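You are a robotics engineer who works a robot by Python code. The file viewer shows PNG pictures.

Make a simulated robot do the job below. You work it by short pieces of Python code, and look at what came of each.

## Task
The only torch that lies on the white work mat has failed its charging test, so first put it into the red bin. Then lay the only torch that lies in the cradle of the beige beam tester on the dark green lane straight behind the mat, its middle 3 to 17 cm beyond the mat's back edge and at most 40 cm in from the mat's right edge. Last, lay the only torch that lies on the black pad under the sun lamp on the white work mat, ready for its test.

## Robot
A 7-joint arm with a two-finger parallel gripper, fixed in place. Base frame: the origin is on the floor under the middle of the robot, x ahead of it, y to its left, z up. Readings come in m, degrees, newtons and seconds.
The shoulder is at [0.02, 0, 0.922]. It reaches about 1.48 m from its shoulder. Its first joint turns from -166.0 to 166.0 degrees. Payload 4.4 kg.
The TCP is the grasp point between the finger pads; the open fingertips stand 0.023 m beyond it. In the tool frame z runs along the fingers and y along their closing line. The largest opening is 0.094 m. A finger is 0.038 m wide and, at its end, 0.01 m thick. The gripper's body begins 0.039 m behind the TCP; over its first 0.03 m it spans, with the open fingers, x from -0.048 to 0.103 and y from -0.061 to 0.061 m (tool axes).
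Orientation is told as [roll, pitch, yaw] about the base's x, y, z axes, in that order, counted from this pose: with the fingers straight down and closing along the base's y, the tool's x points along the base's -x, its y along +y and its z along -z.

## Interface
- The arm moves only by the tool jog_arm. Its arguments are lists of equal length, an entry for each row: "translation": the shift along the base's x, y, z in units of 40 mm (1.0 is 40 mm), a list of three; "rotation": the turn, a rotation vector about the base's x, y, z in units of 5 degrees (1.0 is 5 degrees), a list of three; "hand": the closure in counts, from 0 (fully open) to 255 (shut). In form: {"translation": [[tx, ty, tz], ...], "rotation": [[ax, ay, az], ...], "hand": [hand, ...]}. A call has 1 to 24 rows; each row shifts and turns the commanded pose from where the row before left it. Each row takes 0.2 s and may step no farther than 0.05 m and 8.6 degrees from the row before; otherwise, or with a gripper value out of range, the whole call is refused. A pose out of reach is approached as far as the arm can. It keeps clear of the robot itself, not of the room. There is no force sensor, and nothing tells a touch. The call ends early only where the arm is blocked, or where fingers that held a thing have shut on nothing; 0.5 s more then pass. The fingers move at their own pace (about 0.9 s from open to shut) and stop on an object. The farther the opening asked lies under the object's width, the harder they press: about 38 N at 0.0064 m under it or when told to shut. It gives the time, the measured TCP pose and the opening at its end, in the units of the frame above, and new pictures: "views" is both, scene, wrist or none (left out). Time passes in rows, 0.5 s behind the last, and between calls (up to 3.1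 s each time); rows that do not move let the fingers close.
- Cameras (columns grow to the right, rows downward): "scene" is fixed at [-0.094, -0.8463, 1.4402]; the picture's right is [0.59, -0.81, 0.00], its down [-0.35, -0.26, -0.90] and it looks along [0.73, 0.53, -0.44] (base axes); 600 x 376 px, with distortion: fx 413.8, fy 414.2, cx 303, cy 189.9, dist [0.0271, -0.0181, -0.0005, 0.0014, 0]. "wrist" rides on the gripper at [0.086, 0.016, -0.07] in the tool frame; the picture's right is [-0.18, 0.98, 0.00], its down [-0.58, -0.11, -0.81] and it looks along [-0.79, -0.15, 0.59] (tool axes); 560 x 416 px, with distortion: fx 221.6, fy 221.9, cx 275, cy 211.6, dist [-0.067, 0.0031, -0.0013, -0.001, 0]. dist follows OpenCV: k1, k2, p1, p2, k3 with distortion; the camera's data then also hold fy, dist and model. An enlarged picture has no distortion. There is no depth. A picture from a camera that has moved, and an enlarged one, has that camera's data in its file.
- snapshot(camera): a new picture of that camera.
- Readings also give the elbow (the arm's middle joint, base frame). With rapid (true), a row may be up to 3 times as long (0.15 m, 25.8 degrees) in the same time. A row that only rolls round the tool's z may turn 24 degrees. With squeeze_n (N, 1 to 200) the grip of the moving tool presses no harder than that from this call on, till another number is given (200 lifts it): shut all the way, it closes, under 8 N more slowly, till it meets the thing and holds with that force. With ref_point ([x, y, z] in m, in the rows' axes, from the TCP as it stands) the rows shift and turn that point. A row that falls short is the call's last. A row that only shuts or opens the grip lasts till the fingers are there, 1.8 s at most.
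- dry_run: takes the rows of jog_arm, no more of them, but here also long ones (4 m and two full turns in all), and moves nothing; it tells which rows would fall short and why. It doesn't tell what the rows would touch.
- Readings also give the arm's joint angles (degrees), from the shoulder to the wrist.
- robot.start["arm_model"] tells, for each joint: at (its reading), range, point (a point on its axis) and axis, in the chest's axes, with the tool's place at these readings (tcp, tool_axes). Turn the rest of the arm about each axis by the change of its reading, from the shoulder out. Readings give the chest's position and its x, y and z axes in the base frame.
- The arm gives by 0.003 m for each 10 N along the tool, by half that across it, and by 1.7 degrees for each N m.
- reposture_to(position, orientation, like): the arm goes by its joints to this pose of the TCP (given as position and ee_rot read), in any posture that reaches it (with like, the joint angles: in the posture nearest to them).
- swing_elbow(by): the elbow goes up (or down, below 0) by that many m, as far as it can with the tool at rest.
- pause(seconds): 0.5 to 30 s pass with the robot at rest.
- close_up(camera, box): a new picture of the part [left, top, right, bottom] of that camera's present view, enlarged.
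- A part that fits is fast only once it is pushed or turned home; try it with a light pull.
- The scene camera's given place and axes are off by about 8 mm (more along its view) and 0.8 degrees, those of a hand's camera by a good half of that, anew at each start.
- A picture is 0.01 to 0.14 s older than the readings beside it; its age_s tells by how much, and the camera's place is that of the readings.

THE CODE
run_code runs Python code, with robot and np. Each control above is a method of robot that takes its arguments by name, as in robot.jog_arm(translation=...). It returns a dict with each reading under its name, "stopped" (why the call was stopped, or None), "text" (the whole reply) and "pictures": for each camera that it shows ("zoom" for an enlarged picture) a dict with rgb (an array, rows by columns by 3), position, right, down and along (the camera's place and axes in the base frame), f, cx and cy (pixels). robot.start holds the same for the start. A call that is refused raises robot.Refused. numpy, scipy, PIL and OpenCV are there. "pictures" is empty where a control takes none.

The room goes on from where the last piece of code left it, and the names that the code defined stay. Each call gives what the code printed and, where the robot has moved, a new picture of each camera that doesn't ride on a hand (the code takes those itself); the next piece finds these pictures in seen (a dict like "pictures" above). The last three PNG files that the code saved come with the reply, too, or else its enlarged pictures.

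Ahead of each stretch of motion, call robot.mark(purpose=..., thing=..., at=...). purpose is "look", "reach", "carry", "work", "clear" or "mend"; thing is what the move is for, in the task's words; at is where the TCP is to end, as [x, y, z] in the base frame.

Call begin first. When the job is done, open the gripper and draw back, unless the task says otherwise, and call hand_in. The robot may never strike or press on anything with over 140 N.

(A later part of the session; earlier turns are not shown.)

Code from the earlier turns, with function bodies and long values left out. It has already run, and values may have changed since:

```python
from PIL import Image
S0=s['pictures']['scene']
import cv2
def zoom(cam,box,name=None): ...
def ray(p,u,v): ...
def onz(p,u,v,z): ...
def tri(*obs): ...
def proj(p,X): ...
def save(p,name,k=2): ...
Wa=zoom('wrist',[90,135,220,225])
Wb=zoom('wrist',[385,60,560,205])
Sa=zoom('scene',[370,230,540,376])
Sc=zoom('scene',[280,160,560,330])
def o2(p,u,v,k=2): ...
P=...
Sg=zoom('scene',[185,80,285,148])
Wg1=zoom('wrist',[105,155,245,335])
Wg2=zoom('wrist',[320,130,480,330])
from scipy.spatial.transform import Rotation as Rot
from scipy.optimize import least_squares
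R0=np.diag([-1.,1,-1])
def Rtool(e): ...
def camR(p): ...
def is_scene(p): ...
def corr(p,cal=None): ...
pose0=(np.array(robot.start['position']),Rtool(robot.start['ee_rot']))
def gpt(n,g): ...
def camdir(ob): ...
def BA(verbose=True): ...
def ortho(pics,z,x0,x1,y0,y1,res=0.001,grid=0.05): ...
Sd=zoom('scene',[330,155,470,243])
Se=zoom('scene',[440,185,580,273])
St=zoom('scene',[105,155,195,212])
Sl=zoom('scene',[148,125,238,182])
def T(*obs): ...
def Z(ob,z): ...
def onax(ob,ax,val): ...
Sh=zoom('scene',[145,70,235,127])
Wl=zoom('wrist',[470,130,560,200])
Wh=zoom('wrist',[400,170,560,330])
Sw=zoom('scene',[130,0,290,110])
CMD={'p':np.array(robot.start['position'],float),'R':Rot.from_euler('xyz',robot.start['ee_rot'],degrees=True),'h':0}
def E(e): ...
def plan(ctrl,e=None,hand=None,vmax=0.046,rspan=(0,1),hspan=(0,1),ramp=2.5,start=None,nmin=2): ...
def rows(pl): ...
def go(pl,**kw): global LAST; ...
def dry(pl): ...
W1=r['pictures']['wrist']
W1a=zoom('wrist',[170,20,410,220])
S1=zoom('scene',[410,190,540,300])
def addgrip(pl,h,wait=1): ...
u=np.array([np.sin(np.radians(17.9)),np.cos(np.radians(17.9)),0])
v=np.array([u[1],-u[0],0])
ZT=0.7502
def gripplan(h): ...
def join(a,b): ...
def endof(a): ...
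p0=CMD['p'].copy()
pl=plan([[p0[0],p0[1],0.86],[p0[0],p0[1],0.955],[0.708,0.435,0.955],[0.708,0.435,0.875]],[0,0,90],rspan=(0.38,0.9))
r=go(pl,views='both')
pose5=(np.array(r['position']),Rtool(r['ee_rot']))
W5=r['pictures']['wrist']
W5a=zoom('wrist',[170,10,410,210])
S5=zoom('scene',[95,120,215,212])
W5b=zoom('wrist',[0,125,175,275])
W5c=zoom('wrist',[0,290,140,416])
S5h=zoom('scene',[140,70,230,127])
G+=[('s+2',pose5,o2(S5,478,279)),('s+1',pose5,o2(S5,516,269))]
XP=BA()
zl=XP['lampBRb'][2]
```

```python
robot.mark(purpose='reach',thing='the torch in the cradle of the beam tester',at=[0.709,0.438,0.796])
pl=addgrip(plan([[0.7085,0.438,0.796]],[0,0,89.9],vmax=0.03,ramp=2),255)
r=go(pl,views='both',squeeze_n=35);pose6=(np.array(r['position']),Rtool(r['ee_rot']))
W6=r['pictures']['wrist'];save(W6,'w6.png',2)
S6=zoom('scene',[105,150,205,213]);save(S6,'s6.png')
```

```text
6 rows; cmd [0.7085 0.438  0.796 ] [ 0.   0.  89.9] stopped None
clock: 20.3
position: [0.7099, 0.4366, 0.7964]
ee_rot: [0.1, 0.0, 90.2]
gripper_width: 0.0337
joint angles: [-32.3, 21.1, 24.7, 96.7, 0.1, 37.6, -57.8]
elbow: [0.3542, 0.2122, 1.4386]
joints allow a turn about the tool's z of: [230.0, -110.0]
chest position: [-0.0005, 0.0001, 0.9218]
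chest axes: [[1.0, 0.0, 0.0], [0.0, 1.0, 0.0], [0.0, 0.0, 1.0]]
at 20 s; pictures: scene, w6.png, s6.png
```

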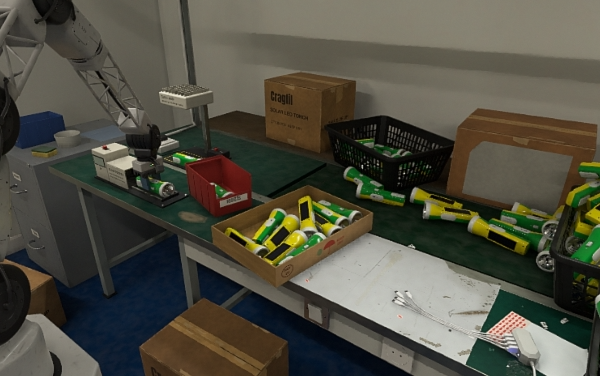

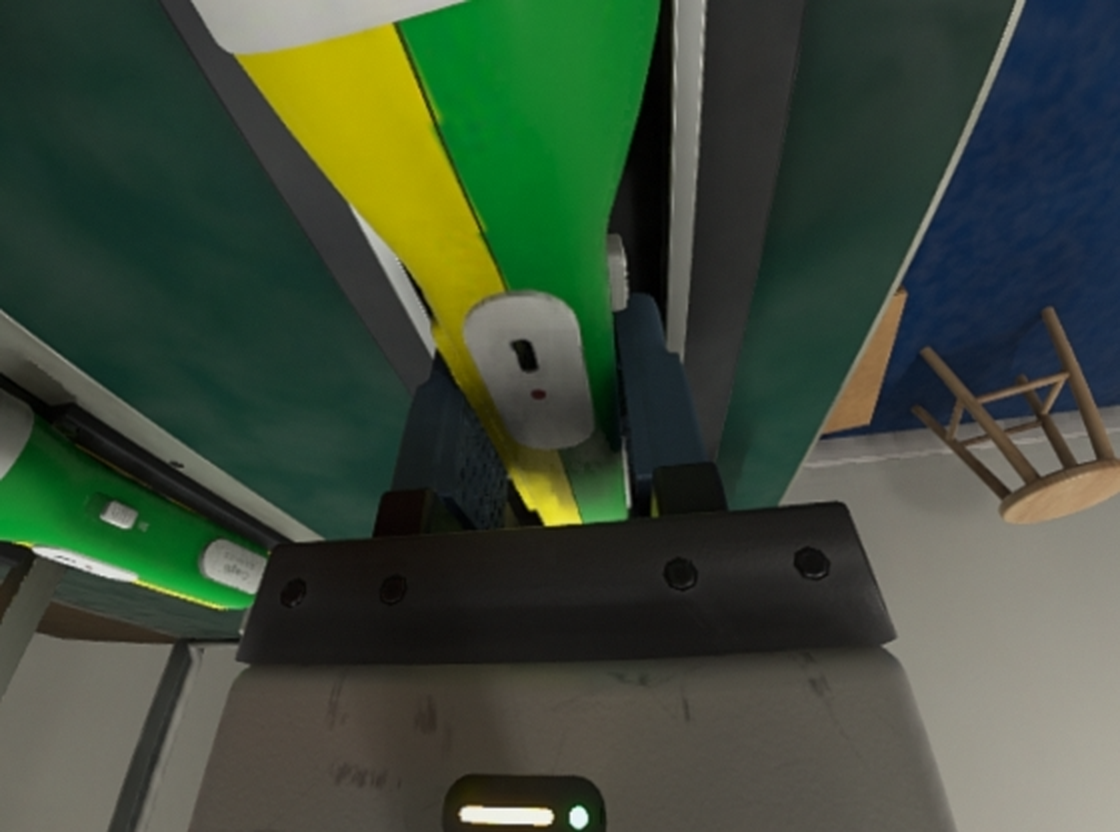

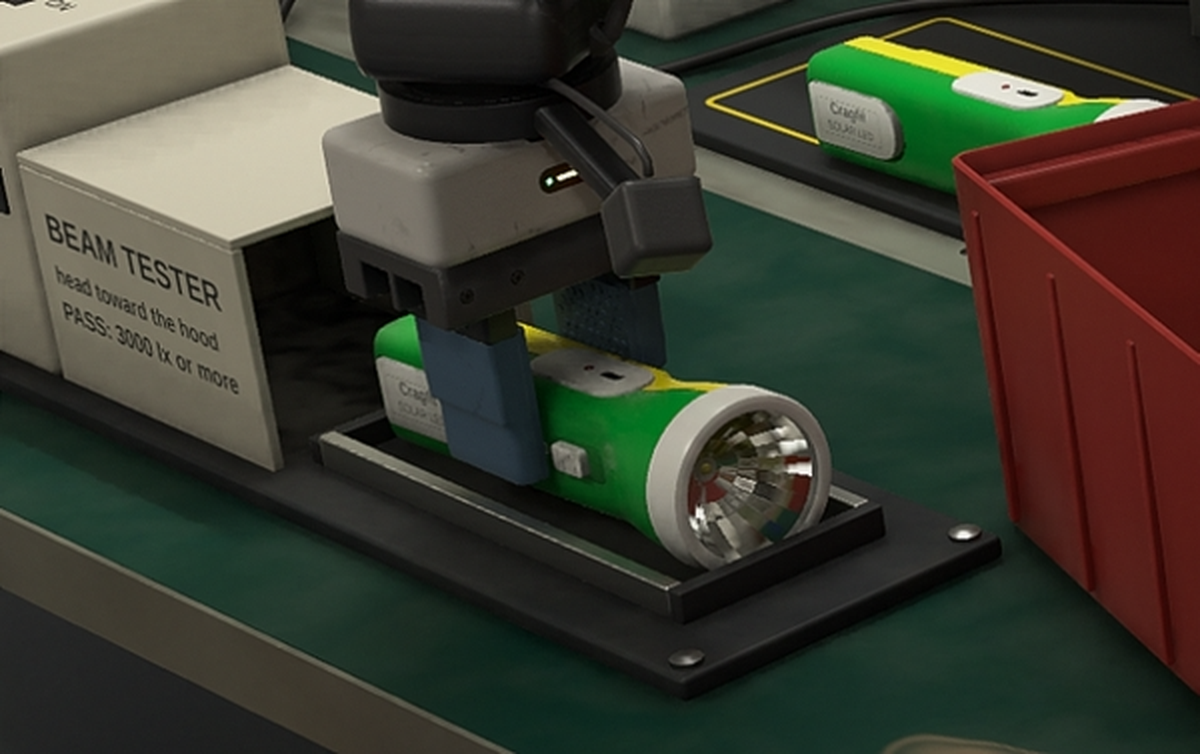

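```python
print('lane torch usb',*T(o2(S1,727,249),o2(W1,30,503,3)))
print('screws',*T(o2(S1,684,270),o2(W1,114,508,3)),*T(o2(S1,679,308),o2(W1,158,463,3)))
print('bit',*T(o2(S1,171,388),o2(W1,749,649,3)))
Image.fromarray(ortho([S0,Sc,Sd,Se,zoom('scene',[370,230,540,376])],ZT,0.5,1.45,-1.05,0.05)).save('o1.png')
Image.fromarray(ortho([W1],0.775,0.8,1.35,-0.9,-0.3,res=0.0007)).save('o2.png')
print('mat back edge',Z(o2(Sa,155,14),ZT),Z(o2(Sa,500,139),ZT),Z(o2(W1a,333,605),ZT),Z(o2(W1,812,765,3),ZT))
print('lane edge',Z(o2(Sa,1103,352),ZT),Z(o2(Sa,860,256),ZT),Z(o2(W1a,15,5),ZT),Z(o2(W1a,318,600),ZT))
print('cradle floor',onax(o2(St,762,625),0,0.671),onax(o2(St,310,453),0,0.6604))
```

```text
lane torch usb [ 1.1441 -0.6822  0.7908] [0.0002, 0.0002]
screws [ 1.1238 -0.6697  0.7851] [0.0002, 0.0002] [ 1.1065 -0.6744  0.7738] [0.0012, 0.0012]
bit [ 0.9463 -0.5045  0.751 ] [0.0, 0.0]
mat back edge [ 0.9406 -0.3596  0.7502] [ 0.9377 -0.5793  0.7502] [ 0.9363 -0.6088  0.7502] [ 0.9417 -0.366   0.7502]
lane edge [ 0.9383 -0.8814  0.7502] [ 0.947  -0.7678  0.7502] [ 0.9461 -0.7445  0.7502] [ 0.94   -0.6114  0.7502]
cradle floor [0.671  0.3266 0.7581] [0.6604 0.5199 0.7583]
at 20 s; pictures: o1.png, o2.png
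```

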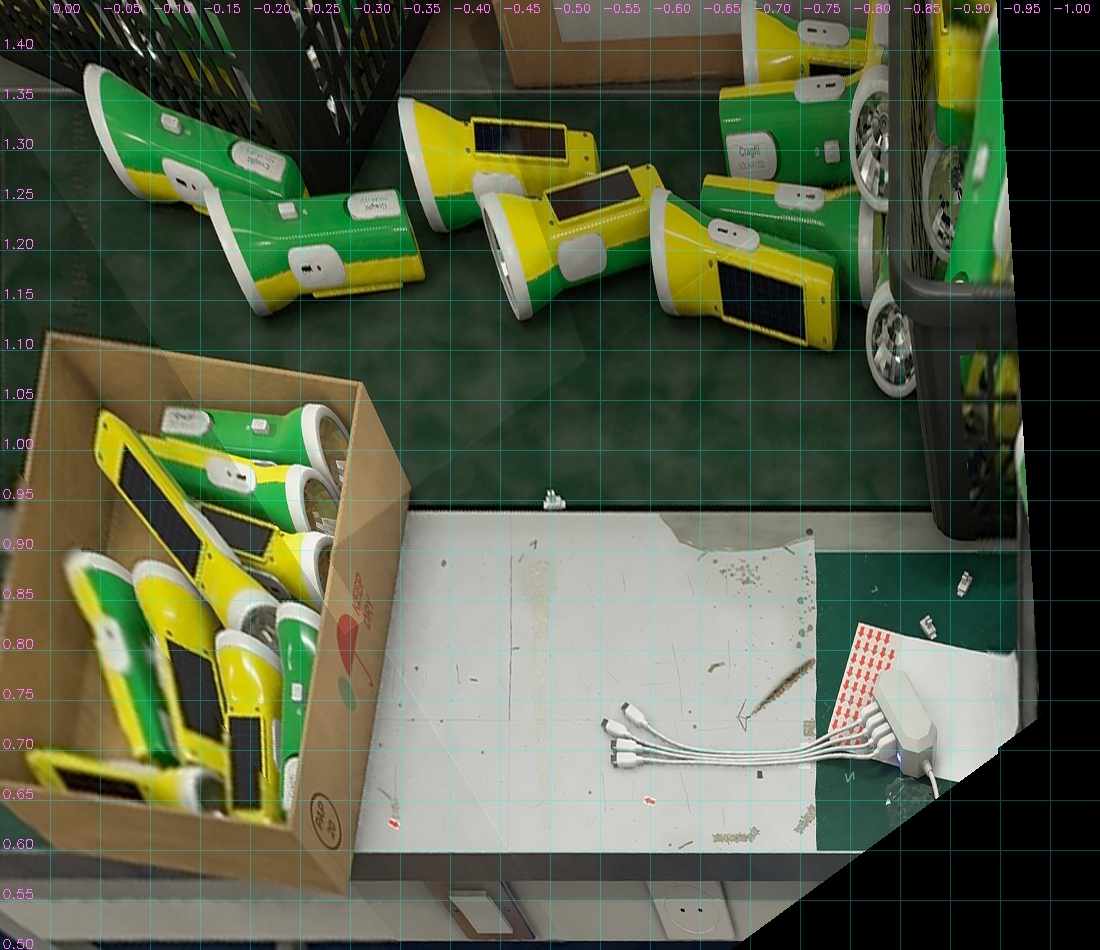

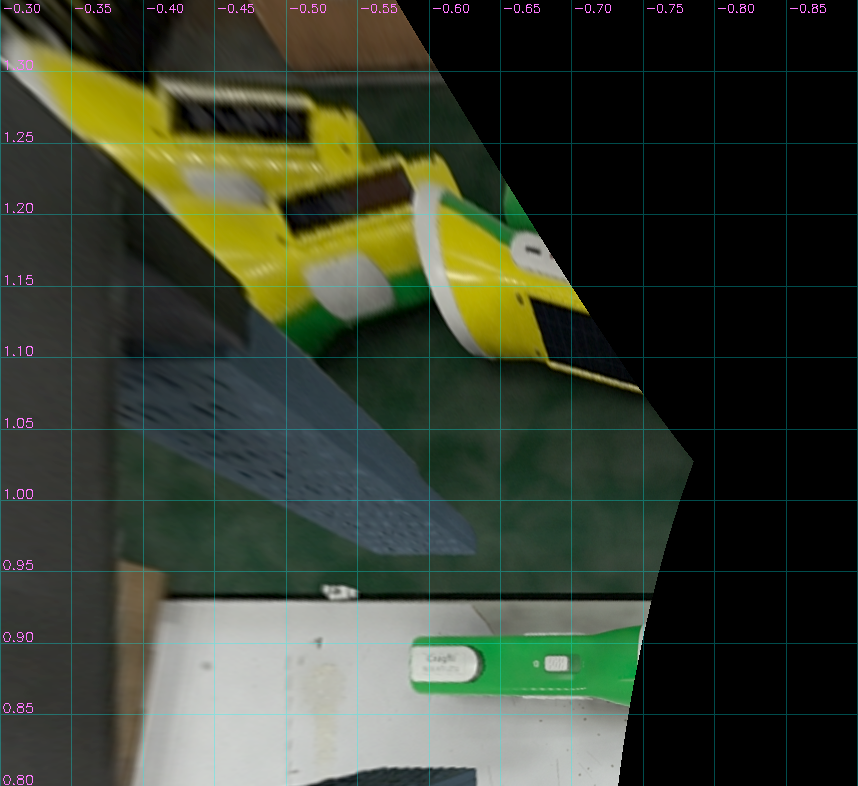

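```python
pl=plan([[0.7085,0.438,0.94],[0.76,0.25,0.965],[0.90,-0.16,0.965],[1.0,-0.47,0.96],[1.018,-0.53,0.925]],[0,0,90],vmax=0.0498,ramp=1.3)
print(len(pl['H'])-1);print(pl['P'])
print('tray torch top',*T(o2(Sc,120,166),o2(Wg2,222,185)))
print('tray corner',*T(o2(Sc,402,237),o2(Wg1,883,212)))
```

```text
24
[[ 0.7085  0.438   0.796 ]
 [ 0.7086  0.4376  0.8151]
 [ 0.7104  0.4312  0.8641]
 [ 0.7154  0.4129  0.9097]
 [ 0.725   0.3777  0.9423]
 [ 0.7377  0.3316  0.954 ]
 [ 0.7517  0.2842  0.9584]
 [ 0.7664  0.2369  0.9612]
 [ 0.7816  0.1898  0.963 ]
 [ 0.7971  0.1427  0.9642]
 [ 0.8128  0.0957  0.9648]
 [ 0.8287  0.0488  0.965 ]
 [ 0.8447  0.0018  0.965 ]
 [ 0.8606 -0.0451  0.9649]
 [ 0.8765 -0.0921  0.9647]
 [ 0.8922 -0.1391  0.9644]
 [ 0.9078 -0.1861  0.9641]
 [ 0.9234 -0.2332  0.9636]
 [ 0.9388 -0.2803  0.963 ]
 [ 0.954  -0.3275  0.9622]
 [ 0.9692 -0.3746  0.9601]
 [ 0.9842 -0.4217  0.9556]
 [ 0.9989 -0.4683  0.9475]
 [ 1.013  -0.5136  0.9332]
 [ 1.018  -0.53    0.925 ]]
tray torch top [ 0.9002 -0.137   0.8182] [0.0153, 0.0153]
tray corner [ 0.9621 -0.3609  0.814 ] [0.0001, 0.0001]
at 20 s; pictures: none, as the robot has not moved
```

```python
d=dry(pl)
if 'every row' in d['text']:
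    robot.mark(purpose='carry',thing="the beam tester's torch, to the dark green lane",at=[1.019,-0.54,0.786])
    r=go(pl,views='both');pose7=(np.array(r['position']),Rtool(r['ee_rot']))
    W7=r['pictures']['wrist'];save(W7,'w7.png',2)
    W7a=zoom('wrist',[0,40,240,260]);save(W7a,'w7a.png')
    S7=zoom('scene',[385,165,535,260]);save(S7,'s7.png')
```

```text
24 rows: every row is in reach
24 rows; cmd [ 1.018 -0.53   0.925] [ 0.  0. 90.] stopped None
clock: 25.7
position: [1.0198, -0.5317, 0.9258]
ee_rot: [0.1, -0.1, 90.1]
gripper_width: 0.0337
joint angles: [28.0, 44.3, 11.6, 58.3, 0.1, 65.9, -118.0]
elbow: [0.5012, -0.2543, 1.3138]
joints allow a turn about the tool's z of: [290.0, -50.0]
chest position: [-0.0005, -0.0, 0.9218]
chest axes: [[1.0, -0.0002, 0.0], [0.0002, 1.0, 0.0], [0.0, 0.0, 1.0]]
at 26 s; pictures: scene, w7.png, w7a.png, s7.png
```

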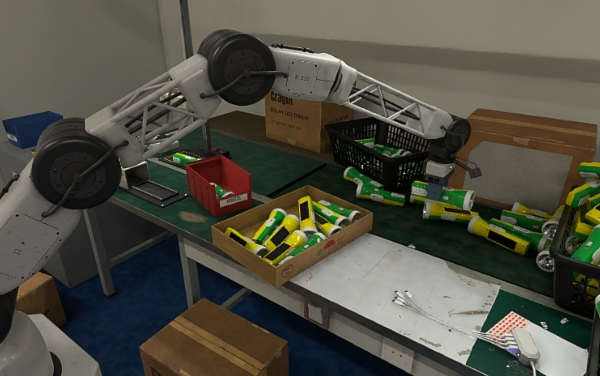

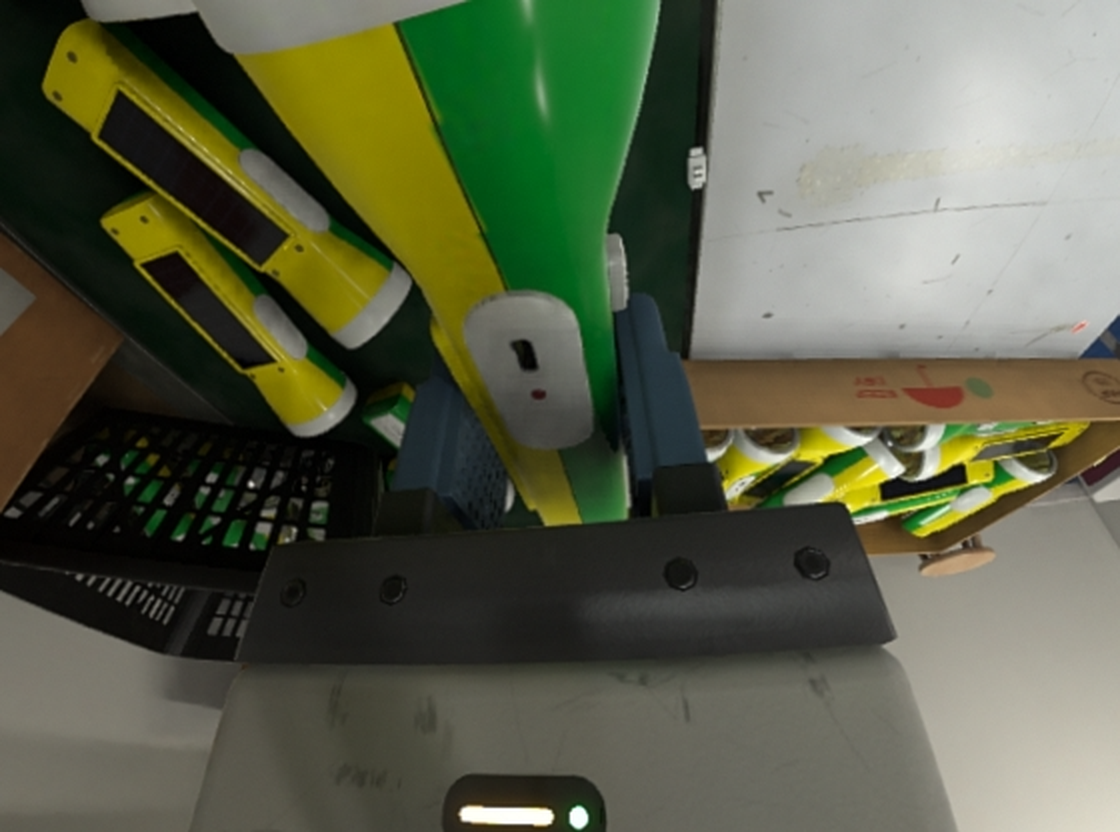

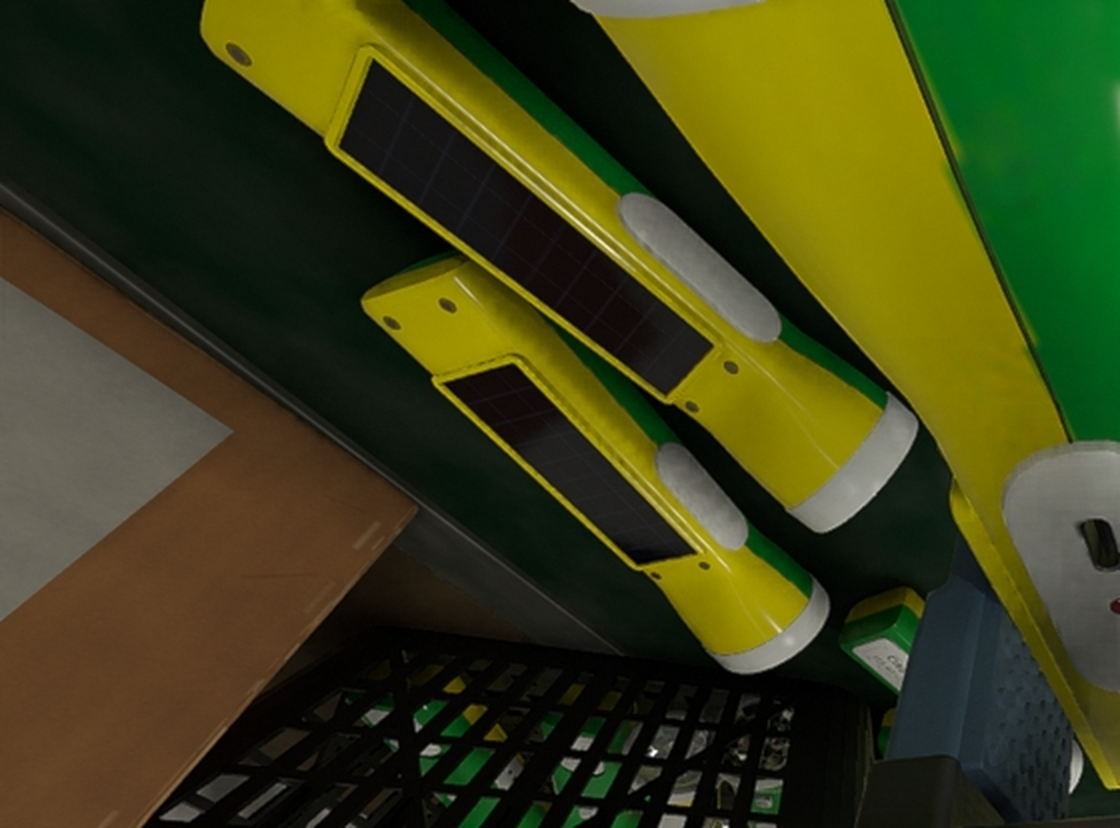

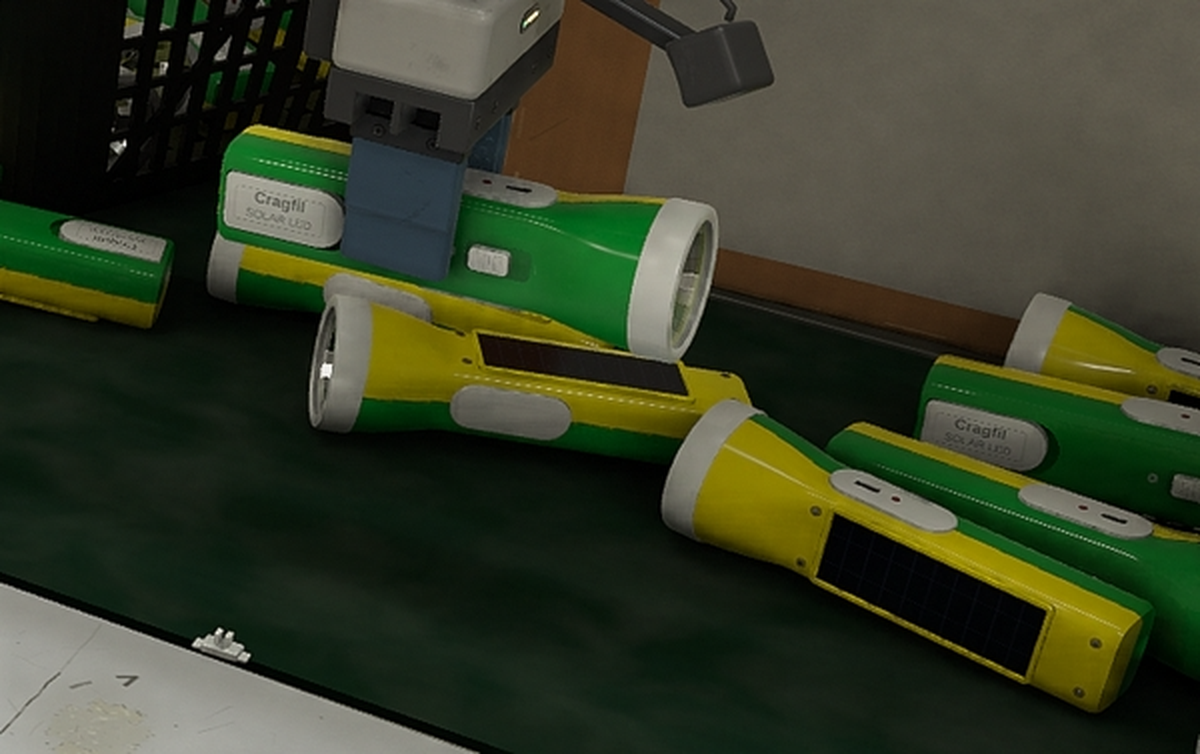

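```python
print('seam at bezel',*T(o2(S7,362,400),o2(W7a,887,408)))
print('side plate mid',*T(o2(S7,511,412),o2(W7a,700,267)))
print('screw',*T(o2(S7,467,360),o2(W7a,731,367)),*T(o2(S7,457,331),o2(W7a,692,406)))
print('V',*T(o2(S7,137,677),o2(W7,758,192)))
print('t1 ref seam bez',*T(o2(Sa,791,293),o2(Wa,216,466)),'plate',*T(o2(Sa,667,246),o2(Wa,381,451)))
print('held red',*T(o2(S7,487,182),o2(W7,539,394)),pose7[0])
print('held bottom',onax(o2(S7,672,362),0,1.0198-0.012))
```

```text
seam at bezel [ 1.1171 -0.4905  0.7773] [0.0007, 0.0007]
side plate mid [ 1.1535 -0.5425  0.7719] [0.0001, 0.0001]
screw [ 1.1512 -0.5211  0.7911] [0.0005, 0.0005] [ 1.173  -0.5099  0.7913] [0.0004, 0.0004]
V [ 0.9098 -0.4861  0.7497] [0.0001, 0.0001]
t1 ref seam bez [ 0.8534 -0.7512  0.7795] [0.0004, 0.0004] plate [ 0.861  -0.6904  0.7751] [0.0005, 0.0005]
held red [ 1.018  -0.553   0.9346] [0.0008, 0.0008] [ 1.0198 -0.5317  0.9258]
held bottom [ 1.0078 -0.6307  0.8889]
at 26 s; pictures: none, as the robot has not moved
```

```python
robot.mark(purpose='carry',thing="the beam tester's torch, to the dark green lane",at=[1.021,-0.537,0.786])
pl=plan([[1.020,-0.536,0.88],[1.020,-0.536,0.7857]],vmax=0.03,ramp=2.5)
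r=go(pl,views='both');pose8=(np.array(r['position']),Rtool(r['ee_rot']))
W8=r['pictures']['wrist'];save(W8,'w8.png',2)
S8=zoom('scene',[395,190,505,260]);save(S8,'s8.png')
```

```text
8 rows; cmd [ 1.02   -0.536   0.7857] [ 0.  0. 90.] stopped None
clock: 27.6
position: [1.0218, -0.5352, 0.7887]
ee_rot: [0.0, -0.1, 90.2]
gripper_width: 0.0337
joint angles: [28.1, 48.9, 14.7, 58.0, 0.0, 58.4, -118.2]
elbow: [0.5309, -0.2739, 1.2525]
joints allow a turn about the tool's z of: [290.0, -50.0]
chest position: [-0.0005, 0.0001, 0.9218]
chest axes: [[1.0, 0.0, 0.0], [0.0, 1.0, 0.0], [0.0, 0.0, 1.0]]
at 28 s; pictures: scene, w8.png, s8.png
```

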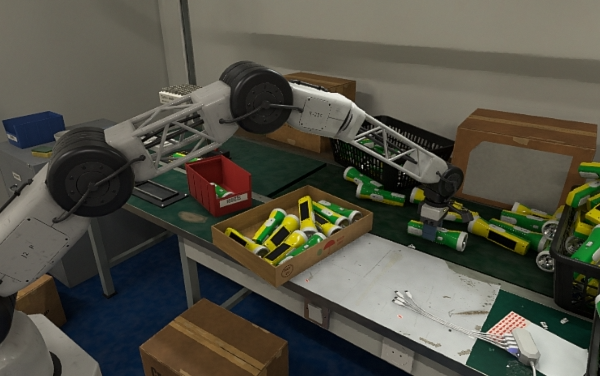

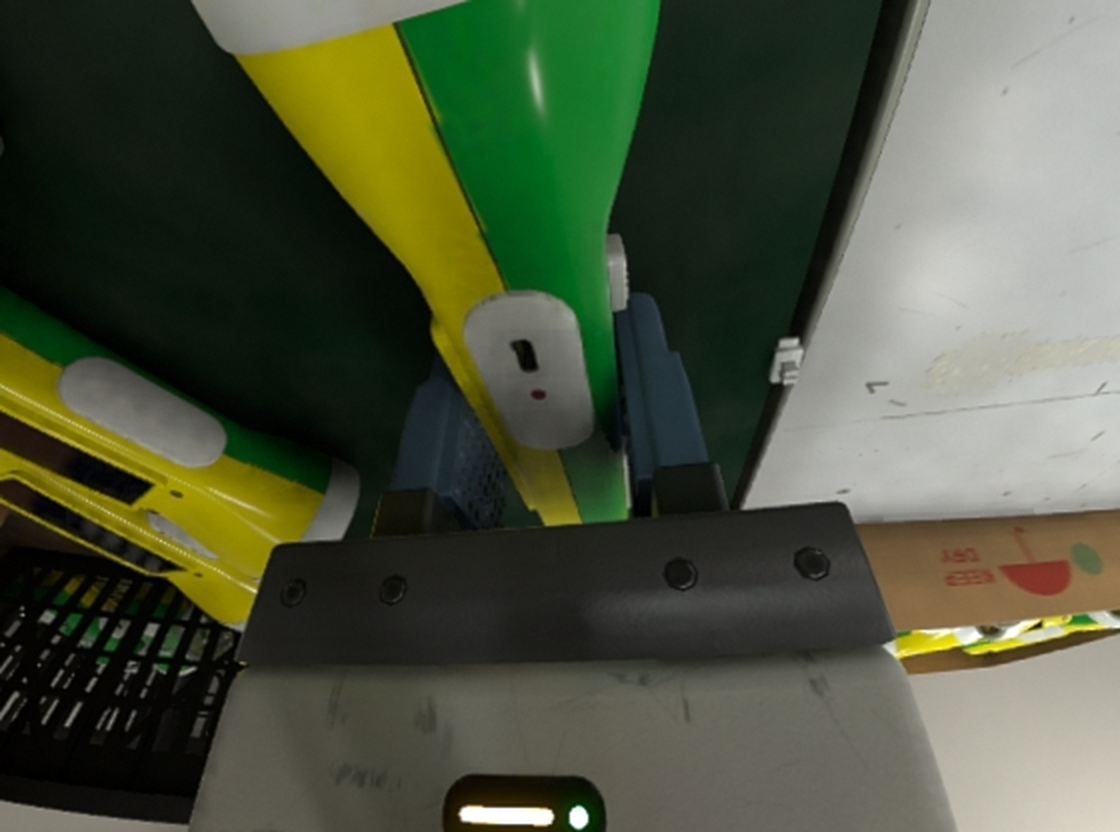

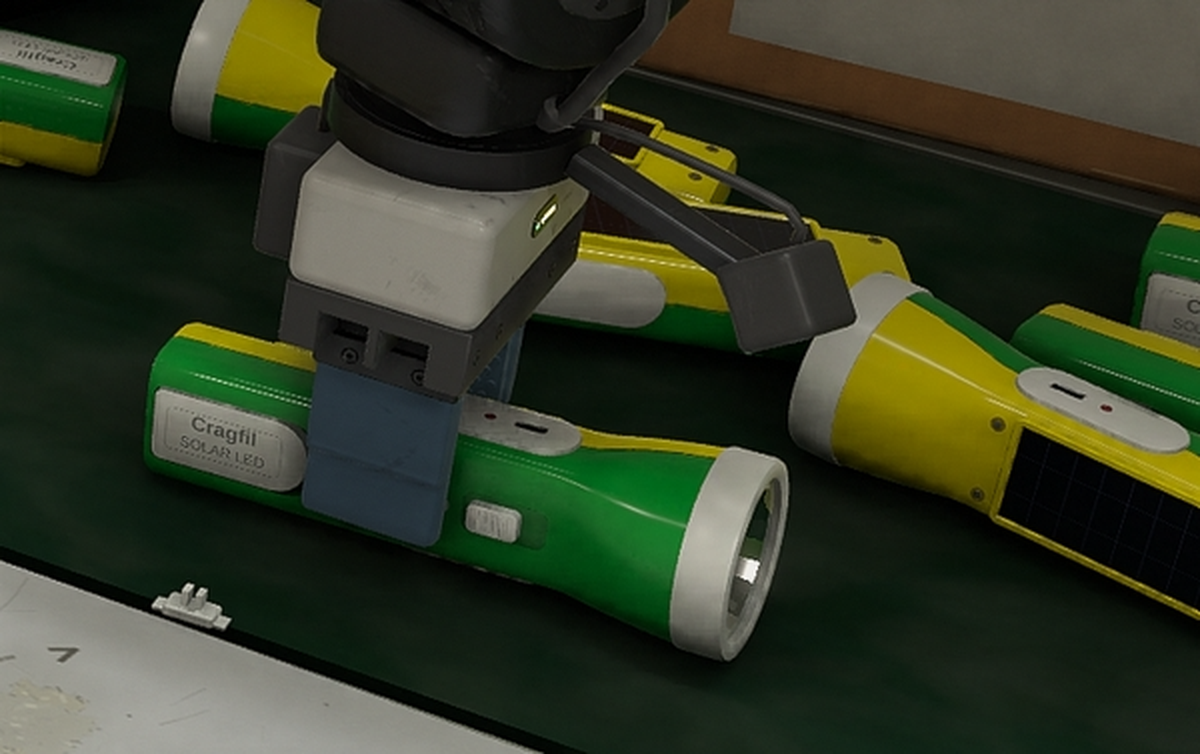

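```python
AM=robot.start['arm_model'];CH=np.array([-0.0005,0.0001,0.9218])
def FK(q):
    R=np.eye(3);t=np.zeros(3);fr=[]
    for i in range(7):
        a=np.array(AM['axis'][i]);a=a/np.linalg.norm(a);p=np.array(AM['point'][i])
        Ri=Rot.from_rotvec(a*np.radians(q[i]-AM['at'][i])).as_matrix()
        t=t+R@(p-Ri@p);R=R@Ri;fr.append((R@p+t+CH,R@a))
    return R@np.array(AM['tcp'])+t+CH,R@np.array(AM['tool_axes']).T,fr
def IK(p,Rr,q0):
    Rt=Rr.as_matrix()@R0
    def f(q):
        a,b,_=FK(q);return np.r_[(a-p)*1000,Rot.from_matrix(b@Rt.T).as_rotvec()*300,(q[2]-q0[2])*0.1]
    return least_squares(f,q0).x
def armpts(q):
    p,R,fr=FK(q);w,ax=fr[5];fa=fr[4][1];n=np.cross(ax,fa);th=np.linspace(0,2*np.pi,48)
    drum=np.vstack([w+s*ax+rr*(np.outer(np.cos(th),fa)+np.outer(np.sin(th),n)) for s,rr in [(-.036,.046),(0,.046),(.036,.046),(-.05,.012),(.05,.012)]])
    fore=np.array([w-l*fa+a*0.036*ax+b*0.043*n for l in np.arange(0.02,0.4,0.01) for a in(-1,1) for b in (-1,1)])
    return drum,fore
print(FK(r['joint angles'])[0],r['position'])
def overlay(p,sets,name,g=0.6):
    im=cv2.resize(p['rgb'],None,fx=2,fy=2,interpolation=cv2.INTER_CUBIC);im=(255*(im/255.)**g).astype(np.uint8)
    for X,c in zip(sets,[(0,255,0),(255,0,0),(0,200,255),(255,0,255)]):
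        for uv in proj(corr(p),X)*2+0.5: cv2.circle(im,tuple(int(a) for a in uv),2,c,-1)
    Image.fromarray(im).save(name)
overlay(Sw,armpts(robot.start['joint angles']),'m1.png')
S8w=zoom('scene',[370,135,500,225]);overlay(S8w,armpts(r['joint angles']),'m2.png')
def boxd(X,lo,hi): return np.linalg.norm(np.maximum(0,np.maximum(np.array(lo)-X,X-np.array(hi))),axis=1).min()
LAMP=([0.951,0.486,1.006],[1.10,0.659,1.076])
def ori(th,ph,yaw): return Rot.from_euler('y',-th,degrees=True)*Rot.from_euler('x',ph,degrees=True)*Rot.from_euler('z',yaw,degrees=True)
for th,ph,yaw,z in [(0,0,90,.783),(10,0,90,.785),(15,0,90,.785),(20,0,90,.786),(10,12,90,.787),(15,12,90,.787),(0,30,-90,.795),(0,35,-90,.798),(5,30,-90,.795),(8,28,-90,.794),(0,-35,90,.795),(0,-45,90,.80),(8,-35,90,.795)]:
    q=IK(np.array([0.9467,0.525,z]),ori(th,ph,yaw),np.array([-30,43,16,66,0,53,30-yaw],float));a,b=armpts(q)
    print(th,ph,yaw,q.round(0),FK(q)[2][5][0],'drum %.3f fore %.3f'%(boxd(a,*LAMP),boxd(b,*LAMP)))
```

```text
[ 1.022  -0.5351  0.7883] [1.0218, -0.5352, 0.7887]
0 0 90 [-30.  43.  16.  69.  -0.  52. -60.] [0.9467 0.525  0.96  ] drum 0.000 fore 0.000
10 0 90 [-30.  41.  16.  73.  -8.  42. -54.] [0.916  0.525  0.9593] drum 0.002 fore 0.007
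15 0 90 [-31.  40.  16.  75. -13.  37. -50.] [0.9009 0.525  0.956 ] drum 0.013 fore 0.022
20 0 90 [-31.  39.  16.  77. -20.  32. -44.] [0.8862 0.525  0.9523] drum 0.026 fore 0.037
10 12 90 [-29.  39.  16.  76.  10.  35. -70.] [0.9166 0.4882 0.9575] drum 0.014 fore 0.032
15 12 90 [-29.  39.  16.  78.   7.  29. -68.] [0.9019 0.4882 0.9542] drum 0.027 fore 0.036
0 30 -90 [-25.  40.  16.  75.  42.  43.  85.] [0.9467 0.4365 0.9483] drum 0.026 fore 0.042
0 35 -90 [-25.  40.  16.  76.  50.  43.  79.] [0.9467 0.4235 0.943 ] drum 0.037 fore 0.062
5 30 -90 [-26.  39.  16.  77.  43.  38.  81.] [0.9333 0.4365 0.9477] drum 0.028 fore 0.043
8 28 -90 [-26.  39.  16.  78.  41.  34.  82.] [0.9249 0.4419 0.9488] drum 0.030 fore 0.035
0 -35 90 [-34.  48.  16.  60. -29.  79. -44.] [0.9467 0.6265 0.94  ] drum 0.009 fore 0.000
0 -45 90 [-35.  50.  16.  58. -35.  87. -43.] [0.9467 0.6502 0.9252] drum 0.023 fore 0.012
8 -35 90 [-35.  47.  16.  63. -34.  73. -37.] [0.9265 0.6265 0.9386] drum 0.014 fore 0.013
at 28 s; pictures: m1.png, m2.png
```

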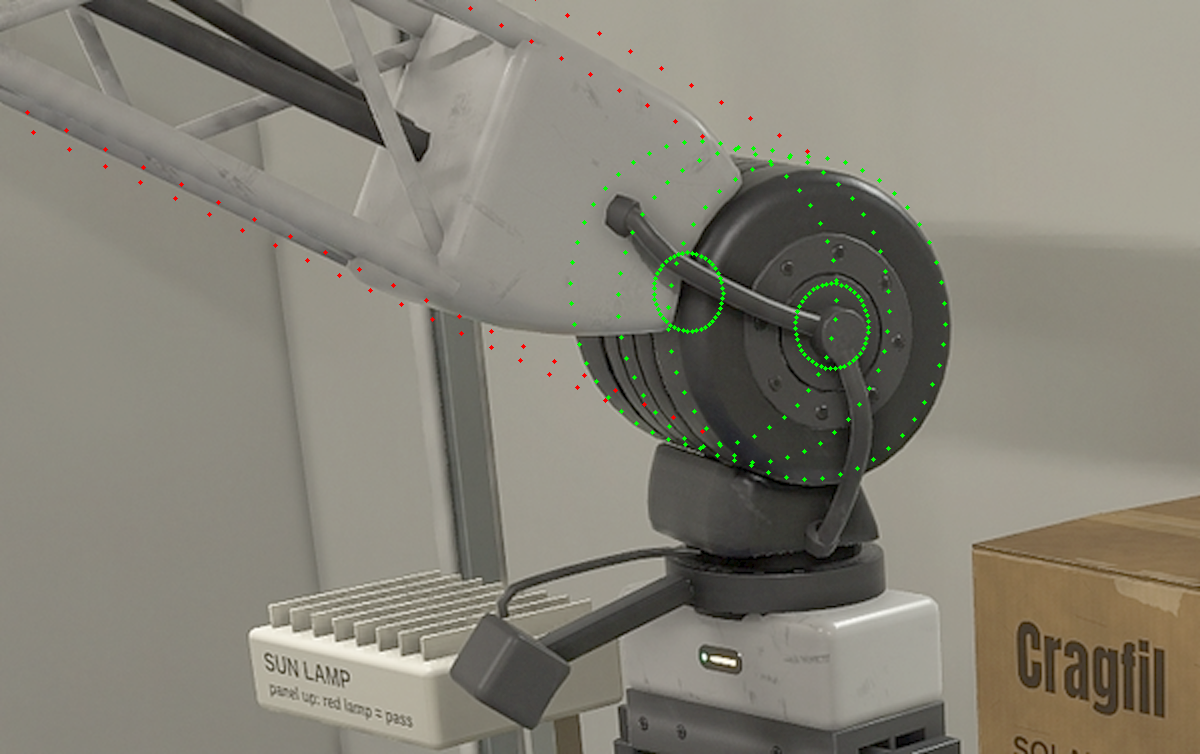

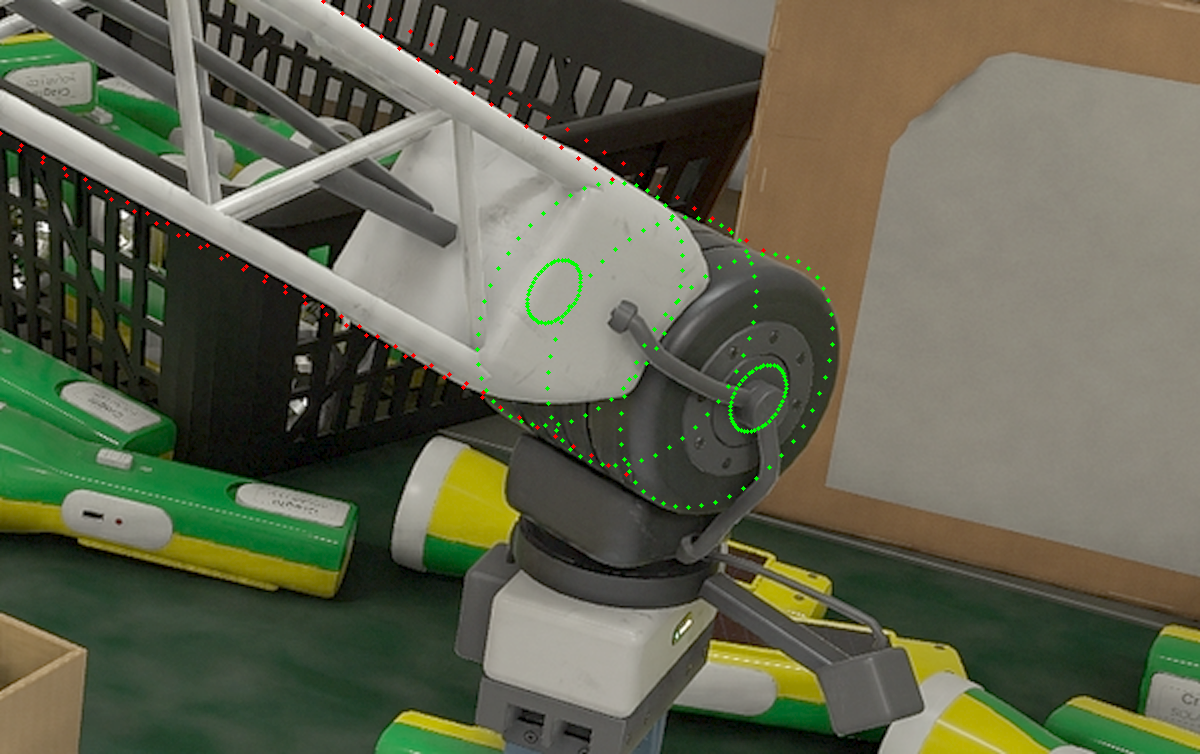

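```python
def boxpts(lo,hi,n=5):
    g=[np.linspace(a,b,n) for a,b in zip(lo,hi)];return np.stack(np.meshgrid(*g),-1).reshape(-1,3)
ca=np.array([-0.79,-0.15,0.59]);cr=np.array([-0.18,0.98,0]);cd=np.array([-0.58,-0.11,-0.81])
def handpts(w):
    fing=np.vstack([boxpts([-.019,s*w/2,-.04],[.019,s*(w/2+.012),.023]) for s in(-1,1)])
    body=np.vstack([boxpts([-.026,-.053,-.086],[.026,.053,-.039],7),boxpts([-.048,-.025,-.09],[-.026,.025,-.056]),boxpts([-.02,-w/2-.014,-.055],[.02,w/2+.014,-.035])])
    b=boxpts([-.013,-.013,-.034],[.013,.013,-.004],3);cam=np.array([.086,.016,-.07])+b@np.stack([cr,cd,ca])
    cam=np.vstack([cam,[[.108,.02,-.108],[.07,.01,-.11]]])
    return fing,body,cam
overlay(S8,[pose8[0]+a@pose8[1].T for a in handpts(0.0337)],'m1.png')
overlay(Sg,[pose0[0]+a@pose0[1].T for a in handpts(0.094)],'m2.png')
def torch3d(X):
    s=0.594-X[:,1];zc=0.7775+0.047*s;dx=np.abs(X[:,0]-0.9467);dz=np.abs(X[:,2]-zc)
    db=np.linalg.norm(np.maximum(0,np.stack([dx-.018,dz-.022,np.maximum(-s,s-.125)],1)),axis=1)
    rad=np.interp(s,[.118,.155,.171],[.021,.03,.03]);dh=np.linalg.norm(np.maximum(0,np.stack([np.hypot(dx,dz)-rad,np.maximum(.118-s,s-.171)],1)),axis=1)
    return min(db.min(),dh.min(),boxd(X,[.925,.484,.777],[.93,.498,.788]))
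def bind(X):
    Y=X-[0.8195,0.189,0];return boxd(np.stack([Y@v,Y@u,Y[:,2]],1),[-.076,-.118,0],[.076,.118,.875])
def check(pl,q0,held=None,frm=0):
    q=np.array(q0,float)
    for i,(p,Rr,h) in enumerate(zip(pl['P'],pl['R'],pl['H'])):
        q=IK(p,Rr,q)
        if i<frm: continue
        a,b=armpts(q);Rt=Rr.as_matrix()@R0;f,bd,cm=[p+x@Rt.T for x in handpts(max(0.034,0.094*(1-h/255)))]
        al=np.vstack([a,b,f,bd,cm]+([p+held@Rt.T] if held is not None else []))
        print(i,p.round(3),'j',q[4:].round(0),'lamp: drum %.3f fore %.3f cam %.3f | torch: fing %.3f body %.3f cam %.3f | bin %.3f tester %.3f swbox %.3f minz %.3f'%(boxd(a,*LAMP),boxd(b,*LAMP),boxd(cm,*LAMP),torch3d(f),torch3d(bd),torch3d(cm),bind(al),boxd(al,[.655,.515,0],[.765,.72,.89]),boxd(al,[1.06,.45,0],[1.13,.59,.81]),al[:,2].min()))
q8=r['joint angles']
for th,ph,yaw,g,pre,mid in [(0,33,-90,[.9467,.529,.796],[.932,.505,.842],[.88,.47,.85]),(14,15,90,[.9467,.526,.790],[.925,.515,.836],[.87,.50,.85])]:
    print(th,ph,yaw);Pp=np.vstack([np.linspace(mid,pre,4),np.linspace(pre,g,5)[1:]])
    check(dict(P=Pp,R=[ori(th,ph,yaw)]*8,H=[0]*8),[-30,43,16,66,0,53,30-yaw])
```

```text
0 33 -90
0 [0.88 0.47 0.85] j [48. 42. 78.] lamp: drum 0.080 fore 0.119 cam 0.042 | torch: fing 0.014 body 0.054 cam 0.151 | bin 0.079 tester 0.058 swbox 0.121 minz 0.820
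1 [0.897 0.482 0.847] j [47. 43. 79.] lamp: drum 0.064 fore 0.102 cam 0.028 | torch: fing 0.013 body 0.051 cam 0.148 | bin 0.094 tester 0.073 swbox 0.104 minz 0.818
2 [0.915 0.493 0.845] j [47. 43. 80.] lamp: drum 0.048 fore 0.087 cam 0.020 | torch: fing 0.011 body 0.050 cam 0.146 | bin 0.109 tester 0.091 swbox 0.086 minz 0.815
3 [0.932 0.505 0.842] j [46. 44. 82.] lamp: drum 0.031 fore 0.068 cam 0.015 | torch: fing 0.017 body 0.048 cam 0.144 | bin 0.119 tester 0.107 swbox 0.069 minz 0.812
4 [0.936 0.511 0.83 ] j [46. 44. 82.] lamp: drum 0.026 fore 0.064 cam 0.026 | torch: fing 0.018 body 0.037 cam 0.132 | bin 0.117 tester 0.110 swbox 0.065 minz 0.801
5 [0.939 0.517 0.819] j [46. 43. 82.] lamp: drum 0.028 fore 0.062 cam 0.038 | torch: fing 0.022 body 0.027 cam 0.121 | bin 0.116 tester 0.113 swbox 0.062 minz 0.789
6 [0.943 0.523 0.808] j [46. 43. 81.] lamp: drum 0.027 fore 0.056 cam 0.049 | torch: fing 0.025 body 0.018 cam 0.110 | bin 0.116 tester 0.117 swbox 0.058 minz 0.778
7 [0.947 0.529 0.796] j [47. 43. 81.] lamp: drum 0.030 fore 0.050 cam 0.061 | torch: fing 0.028 body 0.008 cam 0.100 | bin 0.117 tester 0.121 swbox 0.052 minz 0.766
14 15 90
0 [0.87 0.5  0.85] j [ 14.  27. -74.] lamp: drum 0.081 fore 0.114 cam 0.157 | torch: fing 0.031 body 0.088 cam 0.106 | bin 0.053 tester 0.033 swbox 0.129 minz 0.809
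1 [0.888 0.505 0.845] j [ 14.  28. -74.] lamp: drum 0.062 fore 0.098 cam 0.144 | torch: fing 0.026 body 0.078 cam 0.090 | bin 0.062 tester 0.050 swbox 0.110 minz 0.805
2 [0.907 0.51  0.841] j [ 14.  29. -74.] lamp: drum 0.043 fore 0.081 cam 0.133 | torch: fing 0.022 body 0.070 cam 0.075 | bin 0.072 tester 0.068 swbox 0.091 minz 0.800
3 [0.925 0.515 0.836] j [ 13.  30. -74.] lamp: drum 0.024 fore 0.063 cam 0.124 | torch: fing 0.021 body 0.060 cam 0.062 | bin 0.083 tester 0.087 swbox 0.073 minz 0.795
4 [0.93  0.518 0.824] j [ 14.  30. -74.] lamp: drum 0.020 fore 0.058 cam 0.128 | torch: fing 0.019 body 0.048 cam 0.049 | bin 0.087 tester 0.092 swbox 0.066 minz 0.784
5 [0.936 0.52  0.813] j [ 14.  29. -74.] lamp: drum 0.018 fore 0.052 cam 0.134 | torch: fing 0.022 body 0.036 cam 0.036 | bin 0.091 tester 0.098 swbox 0.060 minz 0.772
6 [0.941 0.523 0.802] j [ 14.  29. -74.] lamp: drum 0.019 fore 0.046 cam 0.141 | torch: fing 0.024 body 0.025 cam 0.024 | bin 0.095 tester 0.103 swbox 0.055 minz 0.761
7 [0.947 0.526 0.79 ] j [ 14.  29. -75.] lamp: drum 0.022 fore 0.040 cam 0.149 | torch: fing 0.022 body 0.013 cam 0.012 | bin 0.100 tester 0.102 swbox 0.049 minz 0.749
at 28 s; pictures: m1.png, m2.png
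```

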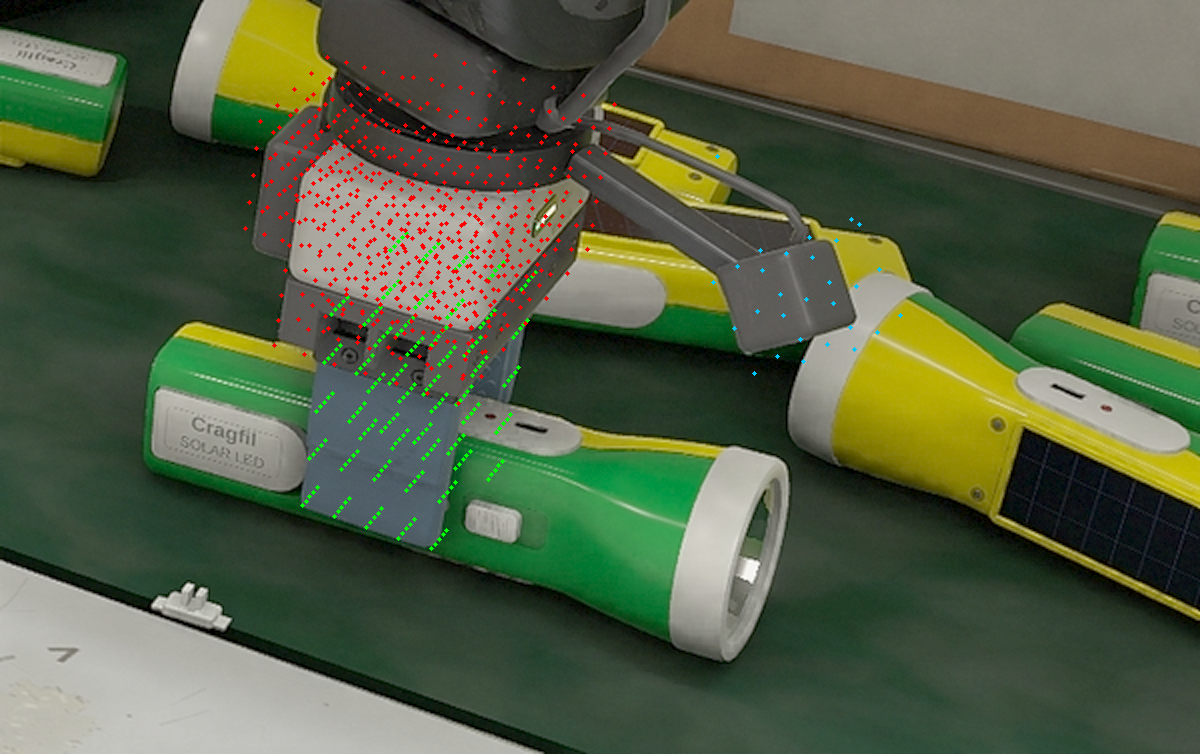

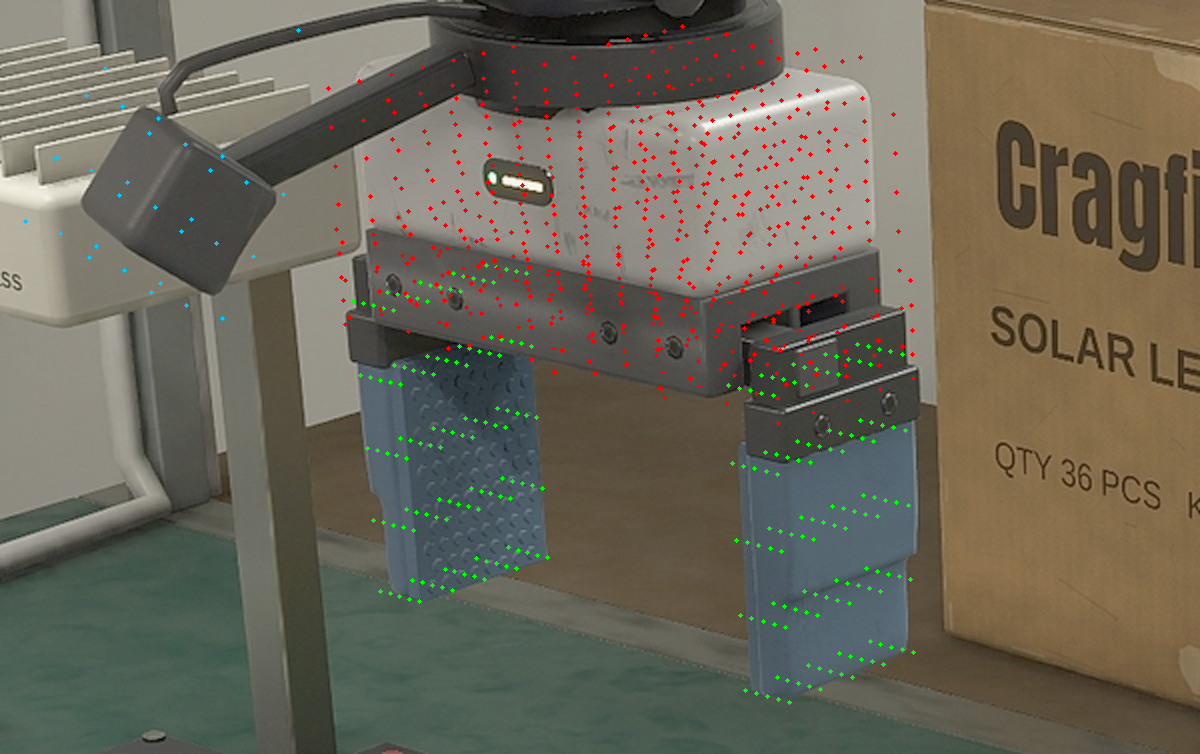

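```python
def setrot(pl,fn,w):
    w=np.array(w,float);f=np.r_[0,np.cumsum(w)]/w.sum();pl['R']=[fn(a) for a in f]
    print('max turn/row',max(np.degrees((b*a.inv()).magnitude()) for a,b in zip(pl['R'][:-1],pl['R'][1:])));return pl
p0=CMD['p'].copy()
A0=gripplan(72)
A1=plan([[p0[0],p0[1],0.85],[p0[0],p0[1],0.90],[1.008,-0.48,0.915]],start=endof(A0),ramp=1.5,vmax=0.048)
print(A1['P'])
n=len(A1['H'])-1
setrot(A1,lambda a:ori(0,0,90-18*a),[0]*(n-3)+[0.8,1,0.6])
A=join(A0,A1)
B=plan([[0.96,-0.25,0.96],[0.865,0.18,0.96],[0.845,0.37,0.945],[0.86,0.455,0.845],[0.925,0.499,0.84]],hand=0,start=endof(A),ramp=1.5,vmax=0.0495,hspan=(0,0.5))
n=len(B['H'])-1;print(n)
setrot(B,lambda a:ori(0,32*np.clip((a-0.2)/0.8,0,1),72-162*a),[0.6]+[1]*(n-4)+[0.7,0.3,0])
check(join(A,B),q8,frm=14)
```

```text
[[ 1.02   -0.536   0.7857]
 [ 1.02   -0.536   0.7998]
 [ 1.0196 -0.5342  0.8421]
 [ 1.0173 -0.5233  0.8827]
 [ 1.0108 -0.4931  0.9104]
 [ 1.008  -0.48    0.915 ]]
max turn/row 7.500000000000003
23
max turn/row 8.099887664450492
14 [ 0.934 -0.132  0.958] j [  8.  56. -26.] lamp: drum 0.591 fore 0.595 cam 0.626 | torch: fing 0.506 body 0.525 cam 0.590 | bin 0.157 tester 0.613 swbox 0.552 minz 0.928
15 [ 0.923 -0.085  0.959] j [ 11.  55. -18.] lamp: drum 0.550 fore 0.555 cam 0.570 | torch: fing 0.461 body 0.484 cam 0.539 | bin 0.116 tester 0.562 swbox 0.508 minz 0.928
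16 [ 0.913 -0.037  0.96 ] j [13. 54. -9.] lamp: drum 0.509 fore 0.515 cam 0.515 | torch: fing 0.416 body 0.443 cam 0.490 | bin 0.089 tester 0.511 swbox 0.466 minz 0.927
17 [0.902 0.011 0.96 ] j [16. 53. -0.] lamp: drum 0.468 fore 0.475 cam 0.461 | torch: fing 0.370 body 0.402 cam 0.444 | bin 0.080 tester 0.462 swbox 0.426 minz 0.924
18 [0.892 0.059 0.96 ] j [18. 52.  9.] lamp: drum 0.427 fore 0.437 cam 0.408 | torch: fing 0.326 body 0.362 cam 0.401 | bin 0.059 tester 0.416 swbox 0.388 minz 0.922
19 [0.883 0.107 0.959] j [21. 51. 17.] lamp: drum 0.387 fore 0.399 cam 0.357 | torch: fing 0.286 body 0.326 cam 0.362 | bin 0.046 tester 0.372 swbox 0.352 minz 0.920
20 [0.874 0.155 0.958] j [24. 50. 26.] lamp: drum 0.347 fore 0.362 cam 0.306 | torch: fing 0.248 body 0.292 cam 0.328 | bin 0.042 tester 0.329 swbox 0.319 minz 0.917
21 [0.865 0.203 0.956] j [27. 49. 35.] lamp: drum 0.306 fore 0.326 cam 0.258 | torch: fing 0.213 body 0.262 cam 0.300 | bin 0.040 tester 0.289 swbox 0.287 minz 0.915
22 [0.858 0.251 0.954] j [30. 48. 43.] lamp: drum 0.265 fore 0.291 cam 0.213 | torch: fing 0.182 body 0.235 cam 0.277 | bin 0.038 tester 0.251 swbox 0.258 minz 0.913
23 [0.853 0.299 0.95 ] j [33. 47. 52.] lamp: drum 0.225 fore 0.257 cam 0.171 | torch: fing 0.154 body 0.209 cam 0.260 | bin 0.034 tester 0.213 swbox 0.231 minz 0.909
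24 [0.85  0.347 0.938] j [36. 46. 60.] lamp: drum 0.186 fore 0.225 cam 0.133 | torch: fing 0.123 body 0.178 cam 0.243 | bin 0.025 tester 0.165 swbox 0.205 minz 0.900
25 [0.85  0.39  0.916] j [39. 44. 66.] lamp: drum 0.151 fore 0.195 cam 0.102 | torch: fing 0.087 body 0.141 cam 0.223 | bin 0.045 tester 0.115 swbox 0.178 minz 0.879
26 [0.856 0.424 0.882] j [44. 42. 72.] lamp: drum 0.122 fore 0.161 cam 0.076 | torch: fing 0.047 body 0.096 cam 0.188 | bin 0.052 tester 0.076 swbox 0.152 minz 0.849
27 [0.877 0.458 0.854] j [46. 42. 77.] lamp: drum 0.087 fore 0.125 cam 0.047 | torch: fing 0.018 body 0.060 cam 0.155 | bin 0.071 tester 0.060 swbox 0.124 minz 0.824
28 [0.912 0.49  0.842] j [45. 43. 81.] lamp: drum 0.050 fore 0.087 cam 0.025 | torch: fing 0.007 body 0.048 cam 0.142 | bin 0.106 tester 0.088 swbox 0.089 minz 0.812
29 [0.925 0.499 0.84 ] j [45. 43. 82.] lamp: drum 0.036 fore 0.076 cam 0.018 | torch: fing 0.010 body 0.047 cam 0.141 | bin 0.115 tester 0.101 swbox 0.076 minz 0.810
at 28 s; pictures: none, as the robot has not moved
```

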